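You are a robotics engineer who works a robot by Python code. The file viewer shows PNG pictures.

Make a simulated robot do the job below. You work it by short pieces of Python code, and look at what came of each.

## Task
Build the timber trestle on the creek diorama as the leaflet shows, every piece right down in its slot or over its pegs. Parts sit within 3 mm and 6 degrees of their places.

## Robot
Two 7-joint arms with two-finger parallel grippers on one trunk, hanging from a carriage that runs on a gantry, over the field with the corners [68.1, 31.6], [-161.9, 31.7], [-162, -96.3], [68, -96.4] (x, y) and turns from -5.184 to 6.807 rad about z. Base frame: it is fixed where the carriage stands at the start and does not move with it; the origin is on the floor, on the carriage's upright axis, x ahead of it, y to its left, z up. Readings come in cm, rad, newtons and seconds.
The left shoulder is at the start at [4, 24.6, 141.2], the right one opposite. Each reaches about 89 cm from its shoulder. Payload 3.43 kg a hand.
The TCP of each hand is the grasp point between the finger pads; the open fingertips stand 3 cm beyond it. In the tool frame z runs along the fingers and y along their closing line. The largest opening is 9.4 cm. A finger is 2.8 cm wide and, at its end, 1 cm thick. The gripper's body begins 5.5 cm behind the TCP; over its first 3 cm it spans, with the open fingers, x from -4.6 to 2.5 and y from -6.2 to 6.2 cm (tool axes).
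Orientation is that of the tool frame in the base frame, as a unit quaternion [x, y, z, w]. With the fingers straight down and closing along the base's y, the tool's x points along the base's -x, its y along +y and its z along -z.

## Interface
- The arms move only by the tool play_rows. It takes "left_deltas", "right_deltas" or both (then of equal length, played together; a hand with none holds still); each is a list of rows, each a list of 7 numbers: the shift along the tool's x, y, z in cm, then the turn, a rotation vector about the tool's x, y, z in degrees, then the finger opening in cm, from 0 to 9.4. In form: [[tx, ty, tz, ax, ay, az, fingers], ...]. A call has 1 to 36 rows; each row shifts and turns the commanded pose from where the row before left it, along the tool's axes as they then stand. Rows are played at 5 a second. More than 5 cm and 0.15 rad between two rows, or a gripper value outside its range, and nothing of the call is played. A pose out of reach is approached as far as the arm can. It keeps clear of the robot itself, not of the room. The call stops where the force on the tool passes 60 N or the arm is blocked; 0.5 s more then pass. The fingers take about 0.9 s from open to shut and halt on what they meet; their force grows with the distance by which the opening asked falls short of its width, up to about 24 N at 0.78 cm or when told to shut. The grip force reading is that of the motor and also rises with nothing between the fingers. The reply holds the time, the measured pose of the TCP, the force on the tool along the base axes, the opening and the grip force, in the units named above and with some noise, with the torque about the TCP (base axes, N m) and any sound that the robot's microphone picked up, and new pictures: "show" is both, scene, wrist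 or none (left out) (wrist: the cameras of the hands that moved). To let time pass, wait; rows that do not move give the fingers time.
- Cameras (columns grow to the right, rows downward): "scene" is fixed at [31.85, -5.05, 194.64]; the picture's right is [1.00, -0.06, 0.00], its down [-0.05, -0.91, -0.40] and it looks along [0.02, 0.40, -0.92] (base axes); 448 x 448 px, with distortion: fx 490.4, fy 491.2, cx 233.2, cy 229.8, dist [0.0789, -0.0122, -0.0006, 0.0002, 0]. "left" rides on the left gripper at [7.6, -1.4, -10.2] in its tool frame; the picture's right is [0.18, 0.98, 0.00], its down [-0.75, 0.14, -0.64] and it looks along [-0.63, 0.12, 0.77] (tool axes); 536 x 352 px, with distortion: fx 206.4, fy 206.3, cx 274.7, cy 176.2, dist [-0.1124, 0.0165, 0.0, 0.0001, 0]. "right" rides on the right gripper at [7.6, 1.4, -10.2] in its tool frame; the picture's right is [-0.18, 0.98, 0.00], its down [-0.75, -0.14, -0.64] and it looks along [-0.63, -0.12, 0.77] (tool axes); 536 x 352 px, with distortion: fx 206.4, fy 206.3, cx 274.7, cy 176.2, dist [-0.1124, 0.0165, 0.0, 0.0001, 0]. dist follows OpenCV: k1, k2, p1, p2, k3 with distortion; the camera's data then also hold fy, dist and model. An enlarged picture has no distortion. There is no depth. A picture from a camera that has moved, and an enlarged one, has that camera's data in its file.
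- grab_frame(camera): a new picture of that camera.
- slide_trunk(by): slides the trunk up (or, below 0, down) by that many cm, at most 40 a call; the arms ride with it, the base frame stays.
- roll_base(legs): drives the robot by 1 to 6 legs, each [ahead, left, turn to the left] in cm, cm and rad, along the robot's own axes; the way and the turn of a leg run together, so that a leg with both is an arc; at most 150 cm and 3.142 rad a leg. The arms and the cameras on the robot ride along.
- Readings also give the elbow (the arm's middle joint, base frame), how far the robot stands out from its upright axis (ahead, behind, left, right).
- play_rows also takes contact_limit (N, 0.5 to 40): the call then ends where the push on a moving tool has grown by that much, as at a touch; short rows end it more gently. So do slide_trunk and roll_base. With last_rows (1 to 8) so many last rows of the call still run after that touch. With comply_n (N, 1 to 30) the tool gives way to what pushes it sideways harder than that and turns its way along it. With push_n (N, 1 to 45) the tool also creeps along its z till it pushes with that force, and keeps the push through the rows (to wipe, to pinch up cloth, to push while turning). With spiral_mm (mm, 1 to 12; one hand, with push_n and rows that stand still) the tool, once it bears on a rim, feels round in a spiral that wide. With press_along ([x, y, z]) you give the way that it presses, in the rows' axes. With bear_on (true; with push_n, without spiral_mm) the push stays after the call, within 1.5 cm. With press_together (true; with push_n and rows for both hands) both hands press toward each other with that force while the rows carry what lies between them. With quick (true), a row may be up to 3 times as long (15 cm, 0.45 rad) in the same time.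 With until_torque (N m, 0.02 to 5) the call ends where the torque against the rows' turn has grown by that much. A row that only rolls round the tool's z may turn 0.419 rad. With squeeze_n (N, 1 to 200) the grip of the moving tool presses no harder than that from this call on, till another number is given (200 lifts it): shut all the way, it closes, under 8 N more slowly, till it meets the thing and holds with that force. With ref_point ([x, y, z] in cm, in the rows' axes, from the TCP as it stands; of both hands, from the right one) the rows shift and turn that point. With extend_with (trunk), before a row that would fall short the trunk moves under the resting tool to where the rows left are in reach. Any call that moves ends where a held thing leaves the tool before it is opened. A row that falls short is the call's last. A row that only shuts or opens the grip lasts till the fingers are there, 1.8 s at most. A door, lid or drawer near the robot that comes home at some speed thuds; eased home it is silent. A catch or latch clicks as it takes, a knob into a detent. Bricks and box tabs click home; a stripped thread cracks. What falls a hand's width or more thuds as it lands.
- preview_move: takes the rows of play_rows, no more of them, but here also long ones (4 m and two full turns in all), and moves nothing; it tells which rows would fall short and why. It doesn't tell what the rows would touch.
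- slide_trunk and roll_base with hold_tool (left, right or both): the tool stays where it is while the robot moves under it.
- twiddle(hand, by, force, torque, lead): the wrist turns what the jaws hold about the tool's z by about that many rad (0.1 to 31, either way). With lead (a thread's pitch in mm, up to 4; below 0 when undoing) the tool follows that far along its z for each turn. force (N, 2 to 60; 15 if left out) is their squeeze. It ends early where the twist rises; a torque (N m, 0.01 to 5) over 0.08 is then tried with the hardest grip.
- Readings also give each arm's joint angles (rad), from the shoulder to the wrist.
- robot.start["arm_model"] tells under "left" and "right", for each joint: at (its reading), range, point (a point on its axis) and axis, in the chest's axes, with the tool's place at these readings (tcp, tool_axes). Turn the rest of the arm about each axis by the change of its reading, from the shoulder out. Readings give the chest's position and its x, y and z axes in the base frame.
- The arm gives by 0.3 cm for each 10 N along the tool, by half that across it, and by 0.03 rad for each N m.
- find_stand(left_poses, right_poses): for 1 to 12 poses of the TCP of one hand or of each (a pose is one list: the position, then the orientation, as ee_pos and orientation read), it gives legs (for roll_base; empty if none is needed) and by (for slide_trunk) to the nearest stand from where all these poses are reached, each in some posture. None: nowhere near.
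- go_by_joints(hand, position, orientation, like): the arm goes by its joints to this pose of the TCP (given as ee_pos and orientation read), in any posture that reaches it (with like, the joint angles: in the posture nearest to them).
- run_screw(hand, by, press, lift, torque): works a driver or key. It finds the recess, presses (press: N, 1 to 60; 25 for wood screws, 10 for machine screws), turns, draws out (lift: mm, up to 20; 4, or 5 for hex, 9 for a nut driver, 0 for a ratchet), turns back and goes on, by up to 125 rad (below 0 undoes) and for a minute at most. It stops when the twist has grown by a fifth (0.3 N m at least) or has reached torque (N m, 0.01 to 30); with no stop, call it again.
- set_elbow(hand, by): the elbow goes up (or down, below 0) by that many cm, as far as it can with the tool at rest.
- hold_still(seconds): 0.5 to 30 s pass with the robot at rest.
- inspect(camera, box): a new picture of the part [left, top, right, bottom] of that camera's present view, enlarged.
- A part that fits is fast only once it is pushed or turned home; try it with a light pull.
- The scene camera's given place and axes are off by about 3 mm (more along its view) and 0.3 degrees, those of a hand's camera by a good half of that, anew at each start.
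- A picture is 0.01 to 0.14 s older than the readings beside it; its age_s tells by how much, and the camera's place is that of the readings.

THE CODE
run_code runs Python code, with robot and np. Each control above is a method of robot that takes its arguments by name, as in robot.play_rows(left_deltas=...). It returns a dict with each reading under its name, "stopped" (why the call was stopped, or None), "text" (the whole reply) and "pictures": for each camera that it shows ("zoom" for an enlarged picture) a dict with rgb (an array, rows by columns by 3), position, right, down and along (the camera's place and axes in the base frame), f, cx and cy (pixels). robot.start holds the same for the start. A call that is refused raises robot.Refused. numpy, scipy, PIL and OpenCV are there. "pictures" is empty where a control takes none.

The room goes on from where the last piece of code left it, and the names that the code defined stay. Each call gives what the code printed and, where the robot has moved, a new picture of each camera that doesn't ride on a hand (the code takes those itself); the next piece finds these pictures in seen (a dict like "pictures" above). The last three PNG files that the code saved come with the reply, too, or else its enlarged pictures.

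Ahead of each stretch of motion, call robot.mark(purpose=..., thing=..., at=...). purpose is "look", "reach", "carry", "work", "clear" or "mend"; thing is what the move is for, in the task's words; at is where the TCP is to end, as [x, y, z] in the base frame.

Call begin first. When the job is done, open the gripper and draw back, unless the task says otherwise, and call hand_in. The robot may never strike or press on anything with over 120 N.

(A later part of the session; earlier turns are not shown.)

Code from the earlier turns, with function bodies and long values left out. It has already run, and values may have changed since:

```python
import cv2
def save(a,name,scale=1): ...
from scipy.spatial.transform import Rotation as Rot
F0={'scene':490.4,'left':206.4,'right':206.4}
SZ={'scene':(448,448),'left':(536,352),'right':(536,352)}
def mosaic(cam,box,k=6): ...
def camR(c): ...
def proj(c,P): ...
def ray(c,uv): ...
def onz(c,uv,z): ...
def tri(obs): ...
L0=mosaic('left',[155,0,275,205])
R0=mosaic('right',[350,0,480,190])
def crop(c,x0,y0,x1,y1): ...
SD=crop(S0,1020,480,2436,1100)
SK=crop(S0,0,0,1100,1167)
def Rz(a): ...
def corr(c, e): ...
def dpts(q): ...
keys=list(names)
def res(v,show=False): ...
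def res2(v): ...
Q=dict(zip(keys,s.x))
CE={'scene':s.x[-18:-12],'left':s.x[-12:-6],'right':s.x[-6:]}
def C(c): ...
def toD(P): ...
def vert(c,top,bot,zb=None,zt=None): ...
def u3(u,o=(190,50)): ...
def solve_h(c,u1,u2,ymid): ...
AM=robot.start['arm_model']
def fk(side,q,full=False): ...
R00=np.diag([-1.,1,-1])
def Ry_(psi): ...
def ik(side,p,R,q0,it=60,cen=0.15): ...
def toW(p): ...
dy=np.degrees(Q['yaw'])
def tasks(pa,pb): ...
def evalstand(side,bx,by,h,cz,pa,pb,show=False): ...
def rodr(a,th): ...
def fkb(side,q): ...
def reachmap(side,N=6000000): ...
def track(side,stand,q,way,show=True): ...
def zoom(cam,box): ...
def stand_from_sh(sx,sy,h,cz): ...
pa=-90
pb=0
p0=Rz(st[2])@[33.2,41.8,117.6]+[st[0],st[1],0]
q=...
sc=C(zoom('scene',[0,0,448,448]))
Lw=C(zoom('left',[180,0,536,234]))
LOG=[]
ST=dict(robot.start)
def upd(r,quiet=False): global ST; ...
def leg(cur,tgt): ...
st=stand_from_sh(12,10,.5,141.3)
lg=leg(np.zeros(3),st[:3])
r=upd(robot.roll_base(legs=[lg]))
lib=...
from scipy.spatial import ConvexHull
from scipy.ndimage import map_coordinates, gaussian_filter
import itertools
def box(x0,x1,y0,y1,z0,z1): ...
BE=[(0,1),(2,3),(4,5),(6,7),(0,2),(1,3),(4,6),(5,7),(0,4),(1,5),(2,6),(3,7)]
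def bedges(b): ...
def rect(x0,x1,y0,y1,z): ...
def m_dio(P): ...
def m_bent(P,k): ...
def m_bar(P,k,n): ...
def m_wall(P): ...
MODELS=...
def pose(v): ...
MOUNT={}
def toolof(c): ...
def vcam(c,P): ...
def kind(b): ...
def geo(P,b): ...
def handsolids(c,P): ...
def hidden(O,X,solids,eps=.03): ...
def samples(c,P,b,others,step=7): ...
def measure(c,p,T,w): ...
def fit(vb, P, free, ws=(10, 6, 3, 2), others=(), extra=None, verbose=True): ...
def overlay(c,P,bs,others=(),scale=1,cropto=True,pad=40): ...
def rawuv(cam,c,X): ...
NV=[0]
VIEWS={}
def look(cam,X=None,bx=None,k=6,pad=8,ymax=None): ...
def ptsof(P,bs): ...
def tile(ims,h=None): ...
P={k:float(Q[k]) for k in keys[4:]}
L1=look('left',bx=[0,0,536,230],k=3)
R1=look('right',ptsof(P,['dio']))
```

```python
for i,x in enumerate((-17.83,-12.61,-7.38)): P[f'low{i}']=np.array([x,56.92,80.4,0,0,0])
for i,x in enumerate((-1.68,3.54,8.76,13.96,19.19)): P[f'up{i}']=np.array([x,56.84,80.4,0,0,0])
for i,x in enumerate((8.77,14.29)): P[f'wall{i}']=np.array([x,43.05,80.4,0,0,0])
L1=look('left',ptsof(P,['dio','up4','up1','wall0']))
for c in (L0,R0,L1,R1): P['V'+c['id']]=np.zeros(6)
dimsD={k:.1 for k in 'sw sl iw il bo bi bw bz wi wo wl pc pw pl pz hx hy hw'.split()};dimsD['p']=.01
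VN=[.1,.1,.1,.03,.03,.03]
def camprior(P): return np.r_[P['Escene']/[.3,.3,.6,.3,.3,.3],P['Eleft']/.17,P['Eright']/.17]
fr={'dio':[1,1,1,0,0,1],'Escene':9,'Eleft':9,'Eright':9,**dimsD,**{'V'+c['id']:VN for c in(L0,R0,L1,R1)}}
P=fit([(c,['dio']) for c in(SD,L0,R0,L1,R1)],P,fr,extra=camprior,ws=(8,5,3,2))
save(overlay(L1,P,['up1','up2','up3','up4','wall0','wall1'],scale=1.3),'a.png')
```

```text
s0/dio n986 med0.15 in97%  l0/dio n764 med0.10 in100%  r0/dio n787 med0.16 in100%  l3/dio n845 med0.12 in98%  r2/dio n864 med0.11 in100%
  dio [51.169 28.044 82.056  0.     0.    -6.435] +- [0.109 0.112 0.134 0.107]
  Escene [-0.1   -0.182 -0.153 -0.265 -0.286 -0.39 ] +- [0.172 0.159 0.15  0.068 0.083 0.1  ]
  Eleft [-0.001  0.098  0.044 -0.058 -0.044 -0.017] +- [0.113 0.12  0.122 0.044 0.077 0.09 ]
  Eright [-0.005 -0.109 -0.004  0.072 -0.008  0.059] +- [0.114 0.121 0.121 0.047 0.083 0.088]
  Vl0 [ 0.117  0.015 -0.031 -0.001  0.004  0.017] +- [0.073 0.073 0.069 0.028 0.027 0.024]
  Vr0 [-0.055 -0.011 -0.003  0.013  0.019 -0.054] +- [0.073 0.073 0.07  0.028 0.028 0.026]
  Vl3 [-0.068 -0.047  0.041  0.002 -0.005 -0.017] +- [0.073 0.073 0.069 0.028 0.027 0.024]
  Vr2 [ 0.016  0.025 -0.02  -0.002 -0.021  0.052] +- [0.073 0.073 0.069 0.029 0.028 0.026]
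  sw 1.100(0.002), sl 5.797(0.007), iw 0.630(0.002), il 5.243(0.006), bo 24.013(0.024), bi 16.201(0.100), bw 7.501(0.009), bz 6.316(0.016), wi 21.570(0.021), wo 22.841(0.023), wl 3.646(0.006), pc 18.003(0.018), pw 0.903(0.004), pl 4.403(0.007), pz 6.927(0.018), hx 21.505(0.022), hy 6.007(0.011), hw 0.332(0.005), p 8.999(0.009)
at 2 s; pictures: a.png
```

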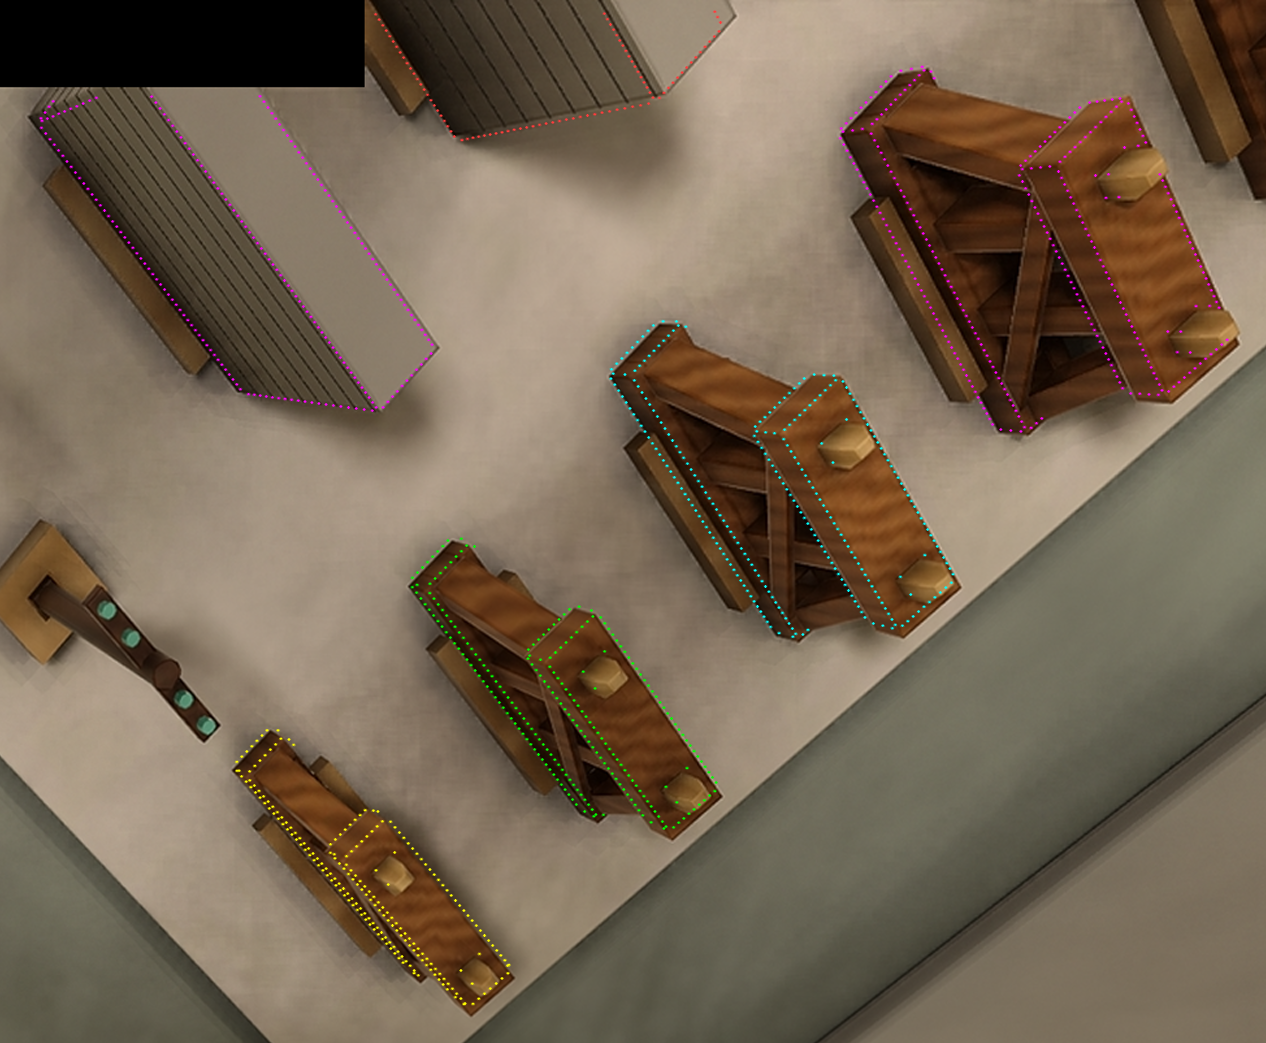

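```python
UPS=[f'up{i}' for i in range(5)];LOWS=[f'low{i}' for i in range(3)]
P['girt0']=np.array([-10.05,21.47,81.4,0,0,0]);P['girt1']=np.array([11.95,21.47,81.4,0,0,0]);P['str0']=np.array([.9,29.5,81.4,0,0,0]);P['str1']=np.array([.9,25.5,81.4,0,0,0])
P['zt']=80.4
def same(P): return np.r_[camprior(P),[(P[b][2]-P['zt'])/.005 for b in UPS+['low2','wall0','wall1']],(P['str0'][2]-P['girt1'][2])/.005,(P['str1'][2]-P['girt1'][2])/.005]
fr2={'dio':[1,1,1,0,0,1],'Escene':9,'Eleft':9,'Eright':9,'zt':1,**{'V'+c['id']:VN for c in(L0,R0,L1,R1)},**{b:[.3,.3,.3,0,0,.5] for b in UPS+['low2','wall0','wall1','girt1','str0','str1']},
 **{k:.15 for k in 'Uw Ucw Ul Uh Ucl UH Uch Upy Lw Lcw Ll Lh Lcl LH Lch Lpy Ww Wl WH Gl Gw Gh Ghw Sw Sh Shw pegw'.split()}}
for c in (L0,R0,L1,R1): P['V'+c['id']]=np.zeros(6)
SK2=crop(SK,215,0,1100,1167)
P=fit([(SD,['dio']),(L0,['dio']),(R0,['dio']),(R1,['dio']),(L1,['dio','wall0','wall1']+UPS[1:]),(SK2,UPS+['low2','wall0','wall1','girt1','str0','str1'])],P,fr2,extra=same,ws=(9,7,5,3,2,2))
save(overlay(SK2,P,UPS+['low2','wall0','wall1','girt1','str0','str1'],scale=1.4),'a.png')
```

```text
s0/dio n985 med0.17 in98%  l0/dio n775 med0.11 in100%  r0/dio n790 med0.17 in100%  r2/dio n859 med0.11 in100%  l3/dio n859 med0.12 in96%  l3/wall0 n61 med0.55 in87%  l3/wall1 n141 med0.18 in89%  l3/up1 n192 med0.32 in89%  l3/up2 n177 med0.22 in88%  l3/up3 n171 med0.25 in80%  l3/up4 n159 med0.27 in85%  sk/up0 n112 med0.28 in79%  sk/up1 n111 med0.37 in77%  sk/up2 n110 med0.37 in79%  sk/up3 n108 med0.26 in92%  sk/up4 n110 med0.30 in77%  sk/low2 n122 med0.32 in78%  sk/wall0 n113 med0.26 in90%  sk/wall1 n110 med0.29 in88%  sk/girt1 n252 med0.49 in99%  sk/str0 n337 med0.43 in68%  sk/str1 n334 med0.48 in75%
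  dio [51.076 28.114 81.725  0.     0.    -6.427] +- [0.07  0.083 0.082 0.079]
  Escene [-0.194 -0.062  0.151 -0.244 -0.291 -0.406] +- [0.111 0.113 0.084 0.044 0.045 0.073]
  Eleft [ 0.086 -0.14   0.235 -0.079 -0.049 -0.033] +- [0.089 0.091 0.092 0.032 0.058 0.067]
  Eright [ 0.06  -0.334  0.168  0.084 -0.008  0.046] +- [0.094 0.098 0.095 0.044 0.065 0.067]
  Vl0 [ 0.086  0.01  -0.073  0.001  0.015  0.018] +- [0.069 0.069 0.068 0.028 0.026 0.024]
  Vr0 [-0.084 -0.016 -0.049  0.011  0.02  -0.052] +- [0.07  0.069 0.068 0.028 0.028 0.026]
  Vl3 [-0.078 -0.018 -0.02   0.007 -0.018 -0.019] +- [0.069 0.069 0.067 0.028 0.027 0.024]
  Vr2 [ 0.011  0.058 -0.07   0.    -0.023  0.051] +- [0.07  0.069 0.067 0.028 0.028 0.026]
  up0 [-1.573 56.776 80.557  0.     0.     0.032] +- [0.077 0.078 0.08  0.211]
  up1 [ 3.633 56.778 80.557  0.     0.     0.037] +- [0.076 0.075 0.08  0.113]
  up2 [ 8.829 56.774 80.557  0.     0.     0.039] +- [0.075 0.073 0.08  0.118]
  up3 [14.027 56.771 80.557  0.     0.     0.035] +- [0.075 0.072 0.08  0.121]
  up4 [19.226 56.761 80.557  0.     0.     0.027] +- [0.075 0.072 0.08  0.123]
  low2 [-7.205 56.848 80.557  0.     0.     0.076] +- [0.079 0.085 0.08  0.192]
  wall0 [ 8.859 42.867 80.558  0.     0.     0.236] +- [0.07  0.071 0.08  0.141]
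  wall1 [14.37  42.856 80.558  0.     0.     0.009] +- [0.07  0.07  0.08  0.121]
  girt1 [11.941 21.599 81.625  0.     0.    -0.058] +- [0.075 0.076 0.133 0.103]
  str0 [ 0.937 29.639 81.625  0.     0.    -0.014] +- [0.071 0.082 0.133 0.096]
  str1 [ 0.936 25.622 81.625  0.     0.    -0.009] +- [0.072 0.08  0.133 0.095]
  zt 80.558(0.080), Uw 0.598(0.004), Ucw 0.604(0.003), Ul 4.005(0.008), Uh 0.952(0.019), Ucl 2.808(0.005), UH 5.940(0.017), Uch 0.987(0.014), Upy 1.795(0.010), Lw 0.595(0.018), Lcw 0.602(0.018), Ll 5.178(0.029), Lh 0.896(0.077), Lcl 4.002(0.028), LH 6.822(0.065), Lch 1.036(0.072), Lpy 3.008(0.039), Ww 0.608(0.004), Wl 3.606(0.007), WH 8.894(0.028), Gl 10.515(0.020), Gw 0.581(0.010), Gh 0.208(0.079), Ghw 0.283(0.011), Sw 0.752(0.008), Sh 0.242(0.055), Shw 0.444(0.008), pegw 0.245(0.004)
at 2 s; pictures: a.png
```

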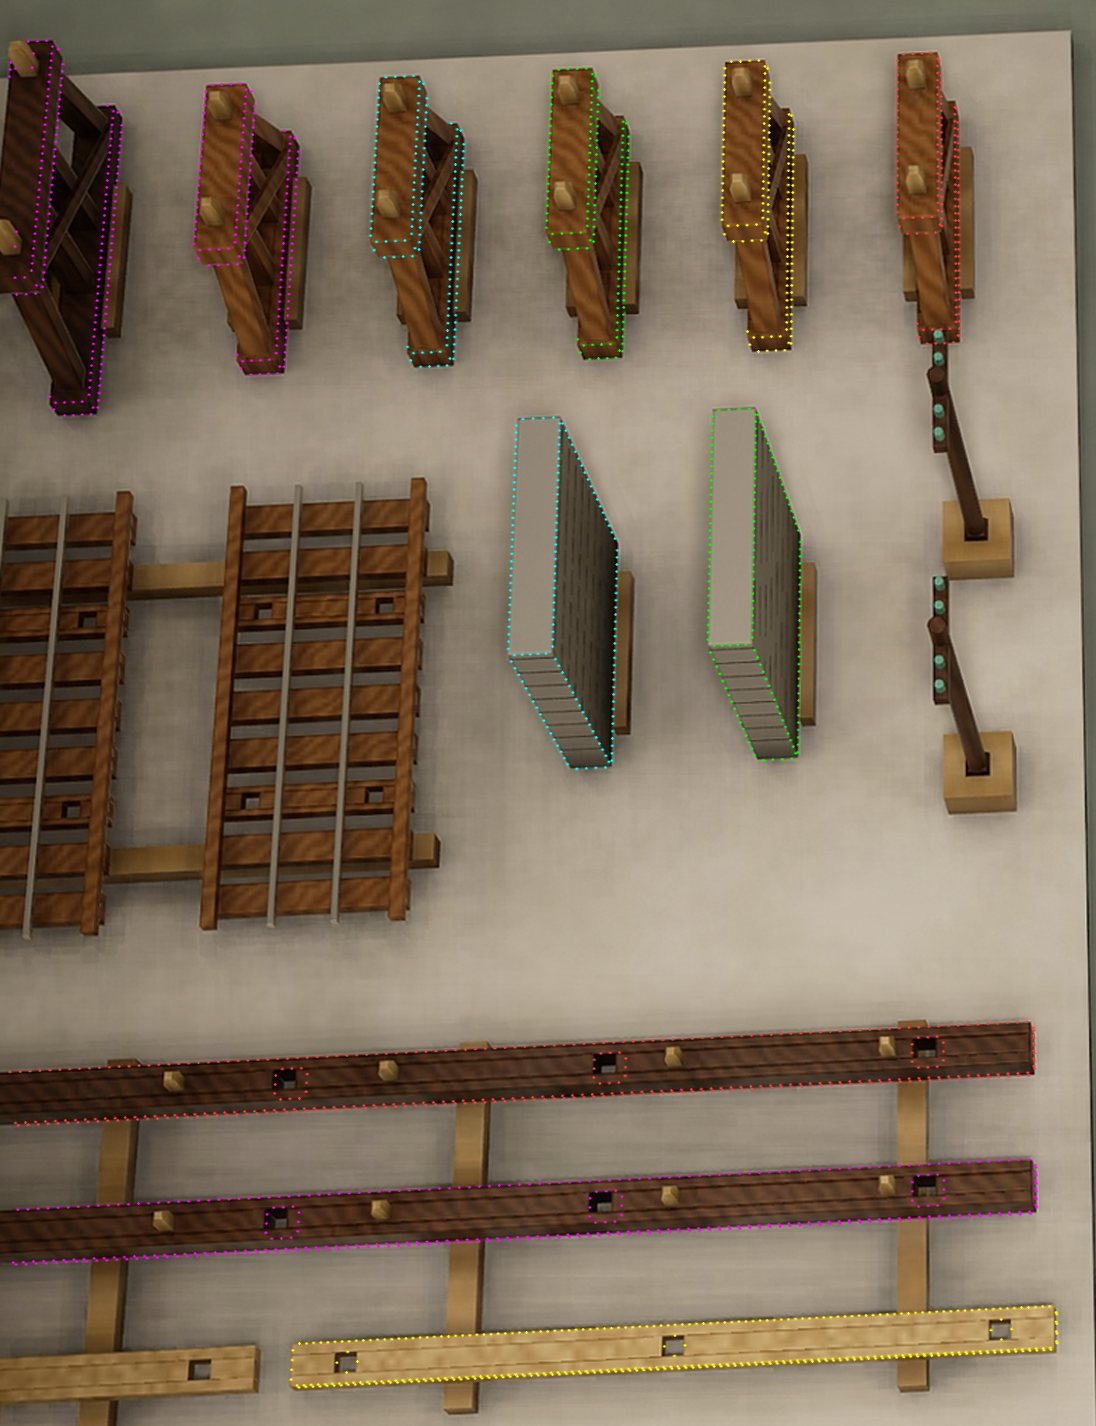

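```python
P.update(Gl=10.5,Gw=.6,Gh=.6,Ghw=.3,Sl=21.,Sw=.6,Sh=1.,Shw=.3,Uh=1.,Lh=1.,Uch=1.,Lch=1.,Uw=.6,Ucw=.6,Lw=.6,Lcw=.6,Ll=5.2,Lcl=4.,Ul=4.,Ucl=2.8,Upy=1.8,Lpy=3.,Ww=.6,Wl=3.6,p=9.,pc=18.,bo=24.,bw=7.5,sw=1.1,sl=5.8,iw=.63,il=5.24,hx=21.5,hy=6.,pw=.9,pl=4.4)
def same(P): return np.r_[camprior(P),[(P[b][2]-P['zt'])/.005 for b in UPS+['low2','wall0','wall1']]]
fr2={'dio':[9,9,9,0,0,9],'Escene':9,'Eleft':9,'Eright':9,'zt':9,**{'V'+c['id']:VN for c in(L0,R0,L1,R1)},**{b:[9,9,9,0,0,5] for b in UPS+['low2','wall0','wall1']},
 **{k:.3 for k in 'UH LH WH bz pz wi wo wl Uh Lh'.split()}}
for c in (L0,R0,L1,R1): P['V'+c['id']]=np.zeros(6)
BASEV=[(SD,['dio']),(L0,['dio']),(R0,['dio']),(R1,['dio']),(L1,['dio','wall0','wall1']+UPS[1:]),(SK2,UPS+['low2','wall0','wall1'])]
P=fit(BASEV,P,fr2,extra=same,ws=(5,3,2,2))
def qof(R): return Rot.from_matrix(R).as_quat()
# observer posture candidates for the right hand
ch=np.array([20.2,-13.55,141.25]);h=.5
def Robs(pitch,yaw,roll):
    z=np.array([0,1.,0]);x=np.array([0,0,1.]);R=np.array([x,np.cross(z,x),z]).T
    return Rz(np.radians(yaw))@Rot.from_rotvec([-np.radians(pitch),0,0]).as_matrix()@R@Rz(np.radians(roll))
for pitch,yaw,roll,cam in((10,0,-10,(52,-8,100)),(20,0,-10,(52,-6,106)),(15,15,-10,(60,-6,102)),(20,0,170,(52,-6,100))):
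    R=Robs(pitch,yaw,roll);p=np.array(cam)-R@[7.6,1.4,-10.2];sol=[]
    for i in range(25):
        rg=np.array(AM['right']['range']);q,e,m=ik('right',Rz(-h)@(p-ch),Rz(-h)@R,np.random.uniform(rg[:,0],rg[:,1]),50)
        if e<.2: sol.append((round(m,2),q))
    sol.sort(key=lambda s:-s[0]);print(pitch,yaw,roll,p)
    for m,q in sol[:1]+sol[-1:]: print('  ',m,q,Rz(h)@fk('right',q,True)[2][3]+ch)
```

```text
s0/dio n986 med0.18 in99%  l0/dio n763 med0.11 in99%  r0/dio n786 med0.18 in100%  r2/dio n864 med0.12 in100%  l3/dio n848 med0.15 in96%  l3/wall0 n60 med0.40 in92%  l3/wall1 n142 med0.34 in75%  l3/up1 n192 med0.35 in81%  l3/up2 n177 med0.28 in87%  l3/up3 n171 med0.27 in79%  l3/up4 n158 med0.28 in86%  sk/up0 n113 med0.29 in78%  sk/up1 n111 med0.39 in77%  sk/up2 n110 med0.36 in83%  sk/up3 n109 med0.28 in91%  sk/up4 n111 med0.41 in78%  sk/low2 n123 med0.42 in84%  sk/wall0 n113 med0.26 in92%  sk/wall1 n110 med0.32 in94%
  dio [51.176 28.051 82.08   0.     0.    -6.441] +- [0.107 0.111 0.127 0.106]
  Escene [-0.134 -0.171 -0.156 -0.252 -0.265 -0.39 ] +- [0.13  0.132 0.126 0.044 0.053 0.098]
  Eleft [ 0.001  0.08   0.052 -0.095 -0.056 -0.026] +- [0.11  0.119 0.122 0.033 0.073 0.086]
  Eright [-0.004 -0.084 -0.01   0.088 -0.004  0.062] +- [0.112 0.12  0.121 0.046 0.078 0.086]
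  Vl0 [ 0.118  0.018 -0.029  0.001  0.012  0.021] +- [0.073 0.073 0.069 0.028 0.026 0.024]
  Vr0 [-0.056 -0.01   0.006  0.011  0.017 -0.054] +- [0.073 0.073 0.069 0.028 0.028 0.026]
  Vl3 [-0.069 -0.051  0.033  0.005 -0.014 -0.022] +- [0.072 0.073 0.069 0.028 0.027 0.024]
  Vr2 [ 0.022  0.027 -0.022 -0.001 -0.018  0.053] +- [0.073 0.073 0.069 0.028 0.028 0.026]
  up0 [-1.426 56.687 80.976  0.     0.     0.029] +- [0.126 0.13  0.134 0.243]
  up1 [ 3.779 56.686 80.976  0.     0.     0.05 ] +- [0.126 0.124 0.134 0.134]
  up2 [ 8.967 56.68  80.976  0.     0.     0.049] +- [0.125 0.119 0.134 0.139]
  up3 [14.157 56.677 80.976  0.     0.     0.029] +- [0.125 0.116 0.134 0.141]
  up4 [19.349 56.665 80.976  0.     0.     0.018] +- [0.125 0.113 0.134 0.145]
  low2 [-7.062 56.782 80.976  0.     0.     0.102] +- [0.128 0.137 0.134 0.19 ]
  wall0 [ 9.    42.787 80.977  0.     0.     0.118] +- [0.114 0.119 0.134 0.155]
  wall1 [14.506 42.76  80.977  0.     0.    -0.04 ] +- [0.114 0.115 0.134 0.143]
  zt 80.976(0.134), UH 5.929(0.015), LH 6.761(0.047), WH 8.891(0.028), bz 6.313(0.011), pz 6.925(0.014), wi 21.565(0.006), wo 22.835(0.005), wl 3.643(0.005), Uh 0.943(0.017), Lh 0.799(0.066)
10 0 -10 [51.941  0.703 90.619]
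   0.5 [ 0.679  0.66  -2.063  1.585  0.756  0.18  -2.489] [ 59.11  -41.539 118.177]
   0.04 [ 0.04   0.664 -1.043  1.639 -0.001  0.323 -2.959] [ 46.882 -48.418 112.995]
20 0 -10 [51.941  0.942 95.25 ]
   0.45 [ 0.785  0.795 -1.999  1.886  0.498 -0.078 -2.553] [ 61.335 -44.433 122.119]
   0.02 [-0.351  0.217 -0.195  1.857 -0.822 -0.182  2.983] [ 31.238 -43.216 108.998]
15 15 -10 [57.911  1.57  91.896]
   0.57 [ 0.863  0.714 -1.986  1.517  0.372  0.415 -2.428] [ 62.722 -41.212 122.431]
   0.0 [ 0.057  0.416 -0.43   1.434 -0.944  0.213  3.002] [ 45.562 -41.984 109.936]
20 0 170 [ 52.059   6.228 103.773]
   0.48 [-0.255  0.147 -0.255  2.031 -0.852 -0.415  0.018] [ 32.648 -39.577 107.939]
   0.45 [ 0.105  0.659 -0.88   2.064 -0.261 -0.277  0.334] [ 48.893 -47.401 113.35 ]
at 2 s; pictures: none, as the robot has not moved
```

```python
lib2=r'''
def meas(h): return np.array(ST[h+'_ee_pos'],float),Rot.from_quat(ST[h+'_orientation']).as_matrix()
def curve(pts,rad):
    pts=[np.array(p,float) for p in pts];out=[pts[0]]
    for i in range(1,len(pts)-1):
        a,b,c=pts[i-1:i+2];la,lc=np.linalg.norm(b-a),np.linalg.norm(c-b);r=rad[i-1] if np.ndim(rad) else rad
        ra=min(r,la*(1 if i==1 else .5));rc=min(r,lc*(1 if i==len(pts)-2 else .5))
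        s,e=b+(a-b)*ra/max(la,1e-9),b+(c-b)*rc/max(lc,1e-9)
        for t in np.linspace(0,1,25): out.append((1-t)**2*s+2*t*(1-t)*b+t*t*e)
    out.append(pts[-1]);out=np.array(out);s=np.r_[0,np.cumsum(np.linalg.norm(np.diff(out,axis=0),axis=1))]
    return out,s
def sstep(u,a,b): u=np.clip((u-a)/(b-a),0,1);return u*u*(3-2*u)
def plan(h,pts,R1=None,grip=None,rad=5,vmax=4.2,acc=1.0,rot=(0,1),gr=(0,1),n=None,via=None):
    p0,R0=CMD[h];R1=R0 if R1 is None else R1;g0=GRIP[h];g1=g0 if grip is None else grip
    out,s=curve([p0]+list(pts),rad);L=s[-1]
    rv=Rot.from_matrix(R1@R0.T).as_rotvec() if via is None else np.array(via,float)
    ta=min(vmax/acc,np.sqrt(L/acc)) if L>1e-6 else 1;T=L/(acc*ta)+ta if L>1e-6 else 2
    N=n or max(int(np.ceil(T)),2)
    while True:
        t=np.arange(1,N+1)/N*T;v=acc*ta
        u=np.where(t<ta,.5*acc*t*t,np.where(t>T-ta,L-.5*acc*(T-t)**2,.5*acc*ta*ta+v*(t-ta)))/L if L>1e-6 else t/T
        w=np.clip((u-rot[0])/(rot[1]-rot[0]),0,1);w=.5*w+.5*sstep(w,0,1)
        if np.diff(np.r_[0,w]).max()*np.linalg.norm(rv)<.14 or n: break
        N+=1
    ps=np.stack([np.interp(u*L,s,out[:,j]) for j in range(3)],1);rows=[];p,R=p0,R0
    for i in range(N):
        Rn=Rot.from_rotvec(rv*w[i]).as_matrix()@R0
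        rows.append([*map(float,R.T@(ps[i]-p)),*map(float,np.degrees(Rot.from_matrix(R.T@Rn).as_rotvec())),float(g0+(g1-g0)*sstep(u[i],*gr))]);p,R=ps[i],Rn
    return rows
def apply(h,rows):
    p,R=CMD[h]
    for r in rows: p=p+R@np.array(r[:3]);R=R@Rot.from_rotvec(np.radians(r[3:6])).as_matrix()
    return p,R
def brief(h='left'):
    p,R=meas(h);e=np.degrees(Rot.from_matrix(R@CMD[h][1].T).as_rotvec())
    print('t%.1f'%ST['time'],h,'at',p,'off',p-CMD[h][0],'rot off',e.round(2),'F',ST[h+'_wrist_force'],'M',ST[h+'_moment'],'w',ST[h+'_grip_width'],ST[h+'_grip_force'],'q',np.round(ST[h+'_joint angles'],2),'cz',ST['chest position'][2],'stop:',ST['stopped'])
KNOWN=('time','left_','right_','trunk','robot x','stands','chest','at ')
def extra_text(r):
    t=[l for l in r['text'].split('\n') if not l.startswith(KNOWN) or 'mean' in l]
    if t: print('TEXT:',' | '.join(t))
def play(left=None,right=None,**kw):
    a={}
    if left: a['left_deltas']=left
    if right: a['right_deltas']=right
    r=upd(robot.play_rows(**a,show='none',**kw));extra_text(r)
    for h,rows in(('left',left),('right',right)):
        if rows:
            CMD[h]=apply(h,rows);GRIP[h]=rows[-1][6]
            brief(h)
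            if r['stopped'] or any(k in kw for k in('push_n','comply_n')): CMD[h]=(meas(h)[0],CMD[h][1])
    return r
def prev(left=None,right=None):
    a={}
    if left: a['left_deltas']=left
    if right: a['right_deltas']=right
    r=robot.preview_move(**a);print('preview',len(left or right),'rows:',r['text']);return r
def still(n=1,h='left',g=None): return [[0,0,0,0,0,0,float(GRIP[h] if g is None else g)] for _ in range(n)]
'''
open('lib2.py','w').write(lib2);exec(lib2)
P.update(Uh=1.,Lh=1.,UH=5.95,LH=6.8)
for i in(0,1): P[f'low{i}']=P['low2']-[5.19*(2-i),0,0,0,0,0]
CMD={'left':(np.array([29.08,38.96,117.6]),Ry_(np.degrees(.5))),'right':(np.array([59.55,10.4,112.18]),Ry_(np.degrees(.5)))};GRIP={'left':9.4,'right':9.4}
Ro=Robs(3,-4,-10.5);po=np.array([50,-7,99])-Ro@[7.6,1.4,-10.2];print(po)
tgt=np.r_[P['low0'][:2],94.0]
rl=plan('left',[tgt+[6,-3,10],tgt],Ry_(-90),grip=3.4,rad=10,rot=(0,.9),gr=(.3,.9),n=24)
rr_=plan('right',[(56,2,105),po],Ro,rad=10,n=24,acc=.3)
print(np.abs(np.array(rl)).max(0),np.abs(np.array(rr_)).max(0),np.linalg.norm(np.array(rr_)[:,3:6],axis=1).max(),np.linalg.norm(np.array(rl)[:,3:6],axis=1).max())
r=prev(rl,rr_);print({k:v for k,v in r.items() if k!='text'})
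```

```text
[50.691  2.757 90.749]
[2.947 2.028 2.053 0.    0.    8.989 9.4  ] [0.9   1.622 1.281 9.072 3.931 8.645 9.4  ] 13.13337156814789 8.988686305867171
preview 24 rows: every row is in reach
{'stopped': None, 'every row is in reach': '', 'pictures': {}}
at 2 s; pictures: scene
```

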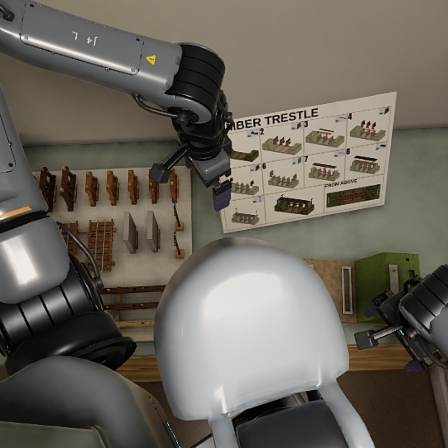

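```python
lib2=lib2.replace("w=np.clip((u-rot[0])","w=np.clip(((t/T if (n or rt) else u)-rot[0])").replace("n=None,via=None)","n=None,via=None,rt=False)")
open('lib2.py','w').write(lib2);exec(lib2)
rl=plan('left',[tgt+[6,-3,10],tgt],Ry_(-90),grip=3.4,rad=10,rot=(0,.9),gr=(.3,.9),n=24)
rr_=plan('right',[(56,2,105),po],Ro,rad=10,n=24,acc=.3)
print(np.linalg.norm(np.array(rr_)[:,3:6],axis=1).max(),np.linalg.norm(np.array(rl)[:,3:6],axis=1).max())
r=prev(rl,rr_)
if 'every row is in reach' in r['text']:
    robot.mark(purpose='reach',thing='first lower bent',at=list(map(float,tgt)))
    r=play(rl,rr_);print(r['text'])
    L2=look('left',ptsof(P,LOWS+['up0']),pad=14);print(toolof(L2)[1])
    save(overlay(L2,P,LOWS+['up0']),'a.png');save(np.vstack([L2['raw'],robot.grab_frame(camera='right')['pictures']['right']['rgb']]),'b.png',1.5)
```

```text
6.877768937373415 6.860075200059757
preview 24 rows: every row is in reach
TEXT: left joints allow a turn about the tool's z of: [2.618, -5.585] | right joints allow a turn about the tool's z of: [6.283, -0.698]
t7.6 left at [-17.42  56.74  94.14] off [ 0.022 -0.042  0.14 ] rot off [-0.24 -0.24 -0.08] F [1.6, 0.1, -0.2] M [-0.02, 0.0, 0.02] w 3.44 0.0 q [ 0.13  1.7  -1.79  1.16  0.11  0.54 -0.48] cz 141.19 stop: None
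t7.6 right at [50.8   2.68 90.66] off [ 0.109 -0.077 -0.089] rot off [ 0.02 -0.17  0.05] F [0.3, 0.4, -0.4] M [-0.02, -0.01, -0.01] w 9.4 0.0 q [ 0.53  0.58 -1.94  1.48  0.84  0.25 -2.53] cz 141.19 stop: None
time: 7.6
left_ee_pos: [-17.42, 56.74, 94.14]
left_orientation: [0.708, 0.707, 0.0, 0.003]
left_wrist_force: [1.6, 0.1, -0.2]
left_moment: [-0.02, 0.0, 0.02]
left_grip_width: 3.44
left_grip_force: 0.0
left_joint angles: [0.126, 1.696, -1.787, 1.157, 0.106, 0.541, -0.475]
left_elbow: [-5.11, 39.49, 142.52]
right_ee_pos: [50.8, 2.68, 90.66]
right_orientation: [0.482, 0.542, 0.545, -0.421]
right_wrist_force: [0.3, 0.4, -0.4]
right_moment: [-0.02, -0.01, -0.01]
right_grip_width: 9.4
right_grip_force: 0.0
right_joint angles: [0.532, 0.579, -1.936, 1.484, 0.843, 0.253, -2.532]
right_elbow: [55.58, -40.62, 114.75]
left joints allow a turn about the tool's z of: [2.618, -5.585]
right joints allow a turn about the tool's z of: [6.283, -0.698]
trunk travel left (down, up): [-72.5, 5.6]
robot x, y, heading: [20.0, -13.69, 0.5]
stands out: [41.3, 9.4, 89.8, 48.9]
chest position: [20.19, -13.58, 141.19]
chest axes: [[0.8773, 0.48, 0.0], [-0.48, 0.8773, 0.0], [0.0, 0.0, 1.0]]
[-17.483  56.882  94.045]
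at 8 s; pictures: scene, a.png, b.png
```

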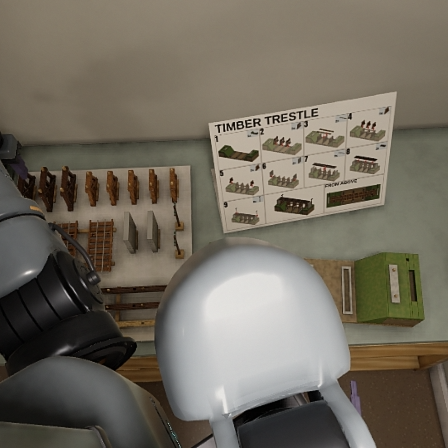

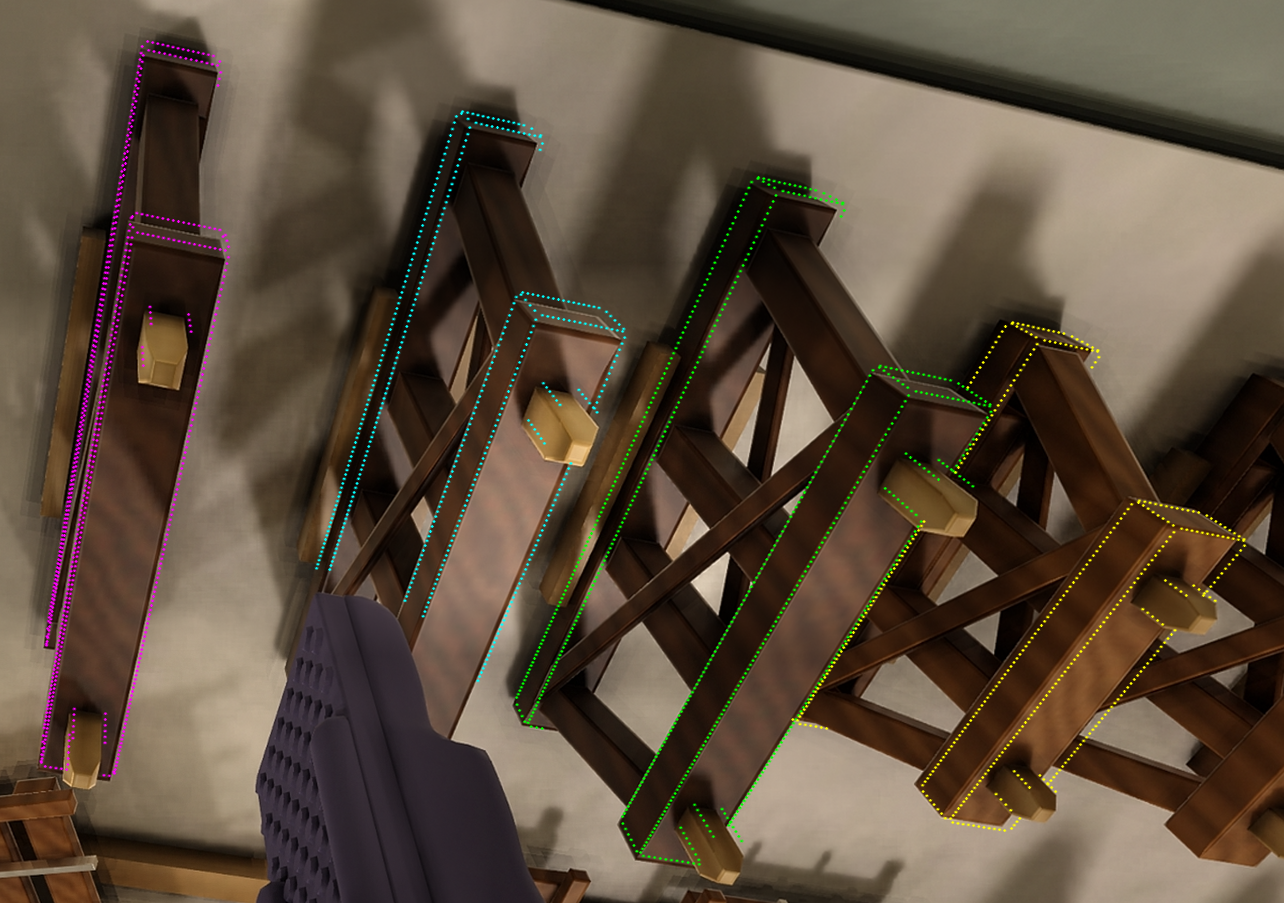

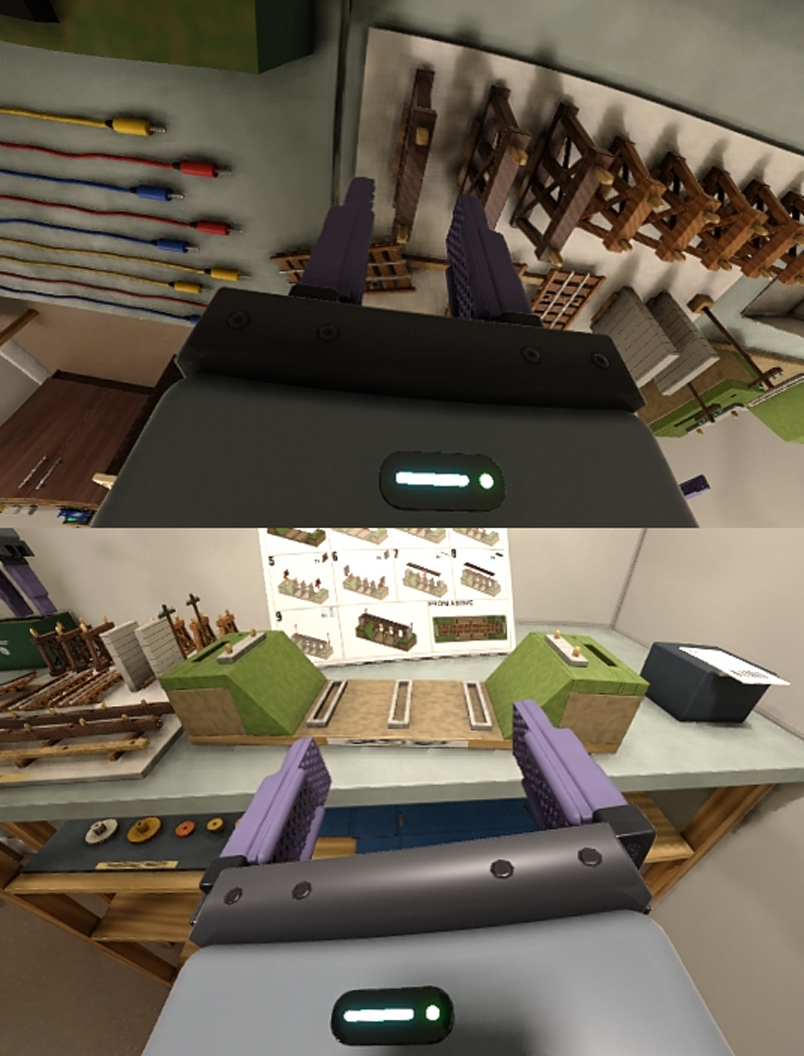

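```python
R2=look('right',ptsof(P,['dio']));L2=look('left',bx=[190,15,520,200])
def und(cam,g,u):
    k1,k2,cx,cy={'scene':(.0789,-.0122,233.2,229.8)}.get(cam,(-.1124,.0165,274.7,176.2))
    x=(np.array(u,float)-[cx,cy])/F0[cam];y=x.copy()
    for _ in range(30): r2=(y**2).sum();y=x/(1+k1*r2+k2*r2*r2)
    return y*g['f']+[g['cx'],g['cy']]
cL=vcam(L2,P);print('green box',vert(cL,und('left',cL,(172,48)),und('left',cL,(207,34)),zb=80.3))
for c in (L0,R0,L1,R1,L2,R2): P['V'+c['id']]=np.zeros(6)
P=fit([(L2,LOWS+UPS[:3])],P,{'V'+L2['id']:[.2,.2,.2,.03,.03,.03]},ws=(14,9,5),verbose=False);print(P['V'+L2['id']])
v=P['V'+L2['id']].copy()
def same(P): return np.r_[camprior(P),[(P[b][2]-P['zt'])/.005 for b in UPS+LOWS+['wall0','wall1']],np.concatenate([P['V'+c['id']]/VN for c in (L0,R0,L1,R1,L2,R2)])]
fr2={'dio':[9,9,9,0,0,9],'Escene':9,'Eleft':9,'Eright':9,'zt':9,**{'V'+c['id']:9 for c in(L0,R0,L1,R1,L2,R2)},**{b:[9,9,9,0,0,5] for b in UPS+LOWS+['wall0','wall1']},
 **{k:.3 for k in 'UH LH WH bz pz Uh Lh Lch Uch Ll Lcl Lw pegw'.split()}}
P=fit(BASEV+[(R2,['dio']),(L2,LOWS+UPS[:3],UPS)],P,fr2,extra=same,ws=(6,4,3,2))
save(overlay(L2,P,LOWS+['up0']),'a.png')
```

```text
green box (array([-25.224,  61.645,  80.3  ]), array([-25.181,  61.551,  89.217]))
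[ 0.02   0.112  0.089  0.005 -0.095 -0.24 ]
s0/dio n986 med0.18 in99%  l0/dio n763 med0.12 in100%  r0/dio n788 med0.10 in100%  r2/dio n864 med0.13 in99%  l3/dio n849 med0.16 in96%  l3/wall0 n60 med0.49 in92%  l3/wall1 n142 med0.42 in75%  l3/up1 n193 med0.30 in79%  l3/up2 n176 med0.25 in87%  l3/up3 n171 med0.26 in78%  l3/up4 n158 med0.30 in85%  sk/up0 n113 med0.29 in79%  sk/up1 n111 med0.39 in78%  sk/up2 n110 med0.40 in82%  sk/up3 n109 med0.30 in91%  sk/up4 n110 med0.35 in78%  sk/low2 n120 med0.38 in76%  sk/wall0 n113 med0.29 in92%  sk/wall1 n110 med0.31 in92%  r5/dio n885 med0.14 in88%  l6/low0 n472 med0.25 in69%  l6/low1 n288 med0.47 in78%  l6/low2 n410 med0.61 in77%  l6/up0 n246 med0.40 in77%  l6/up1 n261 med0.37 in77%  l6/up2 n277 med0.24 in85%
  dio [51.188 28.034 82.03   0.     0.    -6.434] +- [0.057 0.059 0.083 0.035]
  Escene [-0.117 -0.163 -0.124 -0.266 -0.269 -0.399] +- [0.09  0.098 0.089 0.042 0.034 0.034]
  Eleft [ 0.014  0.103  0.081 -0.03  -0.063 -0.036] +- [0.066 0.073 0.087 0.026 0.034 0.038]
  Eright [-0.081 -0.181 -0.014 -0.011  0.016  0.121] +- [0.071 0.063 0.091 0.029 0.029 0.036]
  Vl0 [ 0.126 -0.003 -0.043  0.005 -0.007  0.022] +- [0.063 0.061 0.058 0.028 0.025 0.023]
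  Vr0 [-0.034  0.027 -0.034  0.008  0.029 -0.053] +- [0.063 0.062 0.064 0.028 0.027 0.025]
  Vl3 [-0.058 -0.074  0.004  0.015 -0.032 -0.017] +- [0.07  0.066 0.057 0.026 0.024 0.022]
  Vr2 [ 0.025  0.061 -0.035 -0.015 -0.014  0.075] +- [0.065 0.064 0.064 0.028 0.026 0.024]
  Vl6 [ 0.053 -0.004  0.041  0.042  0.005 -0.005] +- [0.075 0.085 0.06  0.024 0.026 0.026]
  Vr5 [-0.101 -0.023  0.058 -0.022  0.025 -0.02 ] +- [0.072 0.077 0.077 0.025 0.026 0.027]
  up0 [-1.429 56.676 80.899  0.     0.     0.019] +- [0.058 0.06  0.09  0.104]
  up1 [ 3.772 56.675 80.897  0.     0.     0.027] +- [0.058 0.059 0.09  0.077]
  up2 [ 8.967 56.672 80.9    0.     0.    -0.009] +- [0.058 0.058 0.091 0.083]
  up3 [14.159 56.665 80.899  0.     0.     0.026] +- [0.057 0.058 0.091 0.1  ]
  up4 [19.354 56.653 80.899  0.     0.     0.015] +- [0.057 0.058 0.091 0.106]
  low0 [-17.418  56.676  80.9     0.      0.      0.016] +- [0.059 0.064 0.091 0.064]
  low1 [-12.212  56.673  80.899   0.      0.      0.096] +- [0.059 0.062 0.091 0.116]
  low2 [-7.017 56.676 80.901  0.     0.    -0.099] +- [0.059 0.061 0.091 0.077]
  wall0 [ 9.    42.777 80.9    0.     0.     0.145] +- [0.057 0.058 0.091 0.119]
  wall1 [14.51  42.736 80.9    0.     0.    -0.034] +- [0.057 0.058 0.091 0.105]
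  zt 80.899(0.090), UH 5.936(0.012), LH 6.895(0.017), WH 8.891(0.026), bz 6.322(0.005), pz 6.930(0.006), Uh 0.943(0.012), Lh 0.955(0.019), Lch 0.988(0.010), Uch 1.005(0.005), Ll 5.198(0.005), Lcl 3.995(0.003), Lw 0.564(0.004), pegw 0.243(0.001)
at 8 s; pictures: a.png
```

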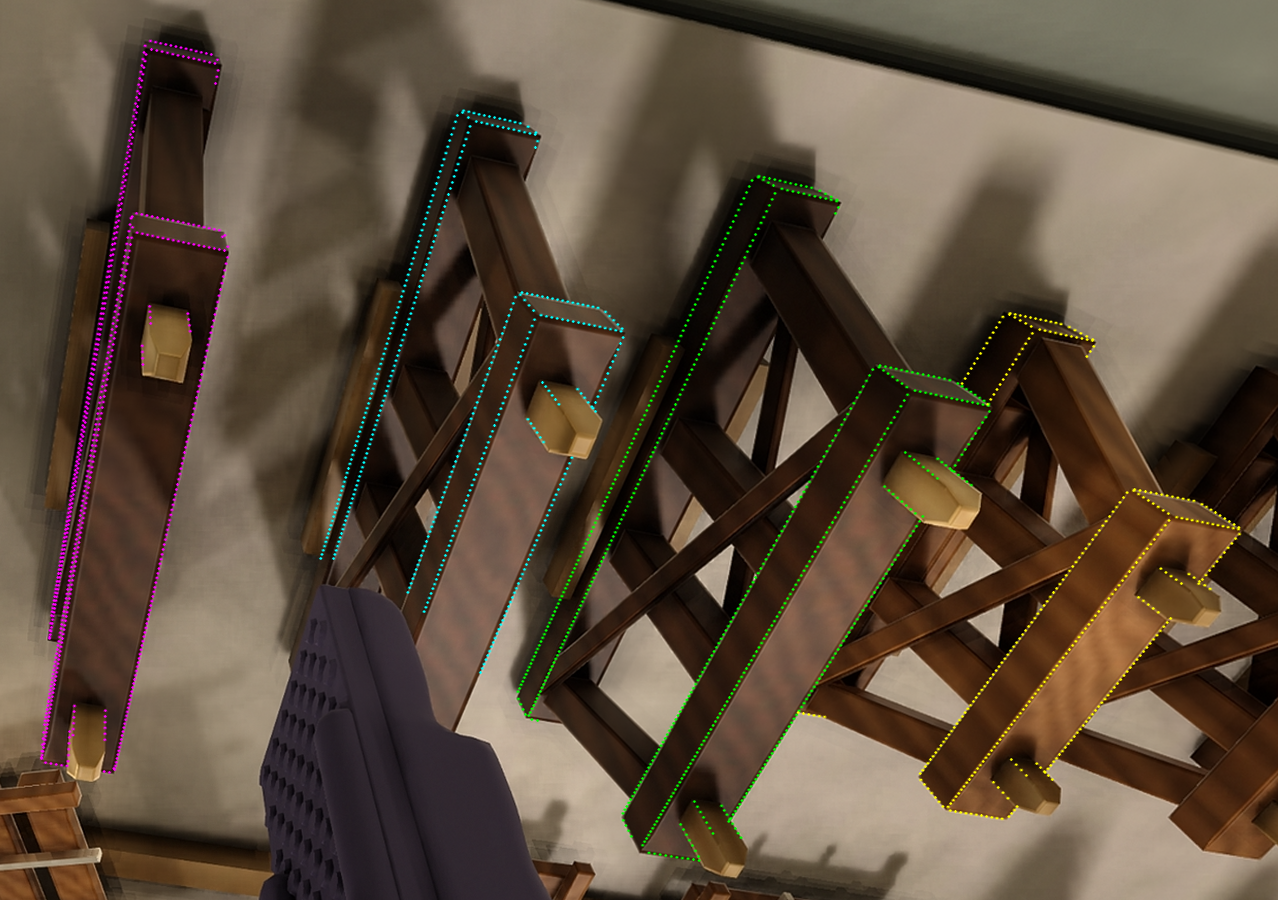

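```python
P.update(Lw=.6,Lh=1.,Uh=1.,Lch=1.,Uch=1.,Ll=5.2,Lcl=4.,LH=6.9,pegw=.245)
g=np.r_[P['low0'][:2],P['zt']+P['LH']+.45]
rows=plan('left',[g],acc=.7)+still(1,g=.3)
robot.mark(purpose='reach',thing='first lower bent',at=list(map(float,g)))
r=play(rows)
L3=look('left',ptsof(P,['low0','low1']),pad=14);print(toolof(L3)[1])
P['V'+L3['id']]=np.zeros(6)
P1=fit([(L3,['low1','low2'],LOWS)],P,{'V'+L3['id']:[.2,.2,.2,.05,.05,.05]},ws=(14,9,5,3))
P1=fit([(L3,['low0'],LOWS)],P1,{'low0':[.2,.2,.1,1,1,1]},ws=(10,6,3,2))
save(overlay(L3,P1,LOWS),'a.png')
```

```text
TEXT: left joints allow a turn about the tool's z of: [2.618, -3.316]
t9.9 left at [-17.49  56.52  88.23] off [-0.072 -0.156 -0.019] rot off [-0.24 -0.24 -0.08] F [-0.1, 0.7, 0.8] M [-0.03, -0.02, -0.01] w 1.15 19.8 q [ 0.09  1.51 -1.83  0.96  0.2   0.54 -0.39] cz 141.19 stop: None
[-17.57   56.78   88.196]
l7/low1 n353 med0.81 in54%  l7/low2 n170 med0.76 in69%
  Vl7 [ 0.025 -0.018  0.058 -0.033  0.022  0.025] +- [0.007 0.006 0.012 0.028 0.035 0.038]
l7/low0 n263 med0.24 in92%
  low0 [-17.43   56.674  80.9    -0.157  -0.616  -0.069] +- [0.006 0.006 0.033 0.068 0.039 0.091]
at 10 s; pictures: scene, a.png
```

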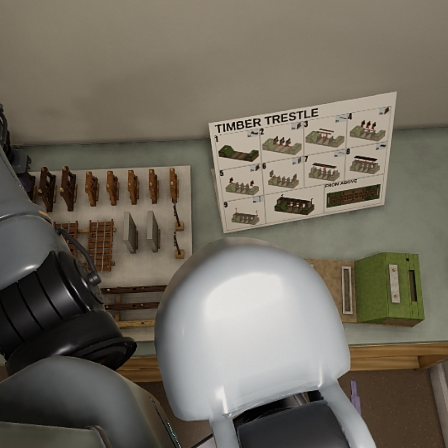

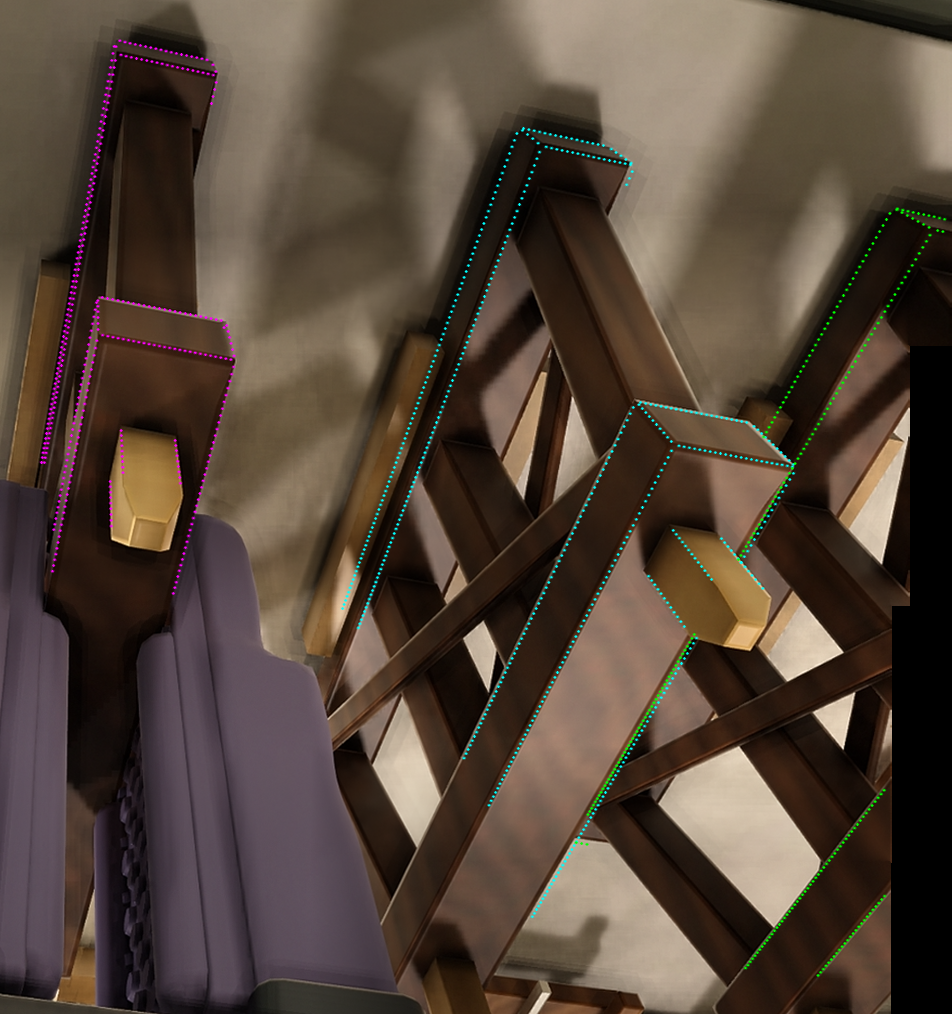

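```python
sc=C(zoom('scene',[0,0,448,448]));print('leaflet top',tri([(sc,(209,122)),(Lw,(341.5,167.5))]))
def T4(R,t): T=np.eye(4);T[:3,:3]=R;T[:3,3]=t;return T
def Tb(P,b): return T4(*pose(P[b]))
def vof(T):
    R=T[:3,:3];yaw=np.arctan2(R[1,0]-R[0,1],R[0,0]+R[1,1]);rv=np.degrees(Rot.from_matrix(Rz(-yaw)@R).as_rotvec())
    return np.r_[T[:3,3],rv[:2],np.degrees(yaw)]
def Ttool(c,P):
    R,t=toolof(c);v=P.get('V'+c['id'],np.zeros(6));return T4(Rot.from_rotvec(np.radians(v[3:])).as_matrix()@R,t+v[:3])
def Dp(x,y,z,yaw=0): return Tb(P,'dio')@T4(Rz(np.radians(yaw)),[x,y,z])
INH=np.linalg.inv(Ttool(L3,P1))@Tb(P1,'low0');print(INH)
Tt=Dp(-9,0,1.0)@np.linalg.inv(INH);print(Tt)
tgt=Tt[:3,3];p0=CMD['left'][0]
rows=plan('left',[p0+[0,0,15],(22,36,103),np.r_[tgt[:2],102],tgt],Ry_(-90+P['dio'][5]),rad=[9,10,8],rot=(.2,.8))
r=prev(rows)
if 'every row is in reach' in r['text']:
    robot.mark(purpose='carry',thing='first lower bent',at=list(map(float,tgt)))
    r=play(rows)
    L4=look('left',bx=[150,0,420,200]);R3=look('right',ptsof(P,['dio']))
    P['low0']=vof(Ttool(L4,P)@INH);print(P['low0'],vof(np.linalg.inv(Tb(P,'dio'))@Tb(P,'low0')))
    save(overlay(L4,P,['dio','low0'],scale=.8),'a.png');save(overlay(R3,P,['dio','low0'],scale=.8),'b.png')
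```

```text
leaflet top (array([ 29.604,  58.832, 105.88 ]), [np.float64(0.09219829211015211), np.float64(0.09219829211012909)])
[[ 0.     1.    -0.    -0.064]
 [ 1.    -0.    -0.007  0.085]
 [-0.007 -0.    -1.     7.355]
 [ 0.     0.     0.     1.   ]]
[[ 0.112  0.994 -0.007 42.217]
 [ 0.994 -0.112  0.    29.114]
 [-0.    -0.007 -1.    90.386]
 [ 0.     0.     0.     1.   ]]
preview 25 rows: every row is in reach
TEXT: left joints allow a turn about the tool's z of: [3.491, -2.967]
t15.4 left at [42.34 29.08 90.41] off [ 0.123 -0.034  0.024] rot off [-0.17 -0.15  0.11] F [-0.5, 0.2, -0.1] M [0.02, 0.01, -0.02] w 1.13 19.6 q [ 1.06  0.86 -1.66  1.72 -1.13 -0.39  0.18] cz 141.12 stop: None
[42.319 28.993 83.062 -0.209 -0.574 -6.109] [-8.921 -0.041  1.032 -0.209 -0.574  0.325]
at 15 s; pictures: scene, a.png, b.png
```

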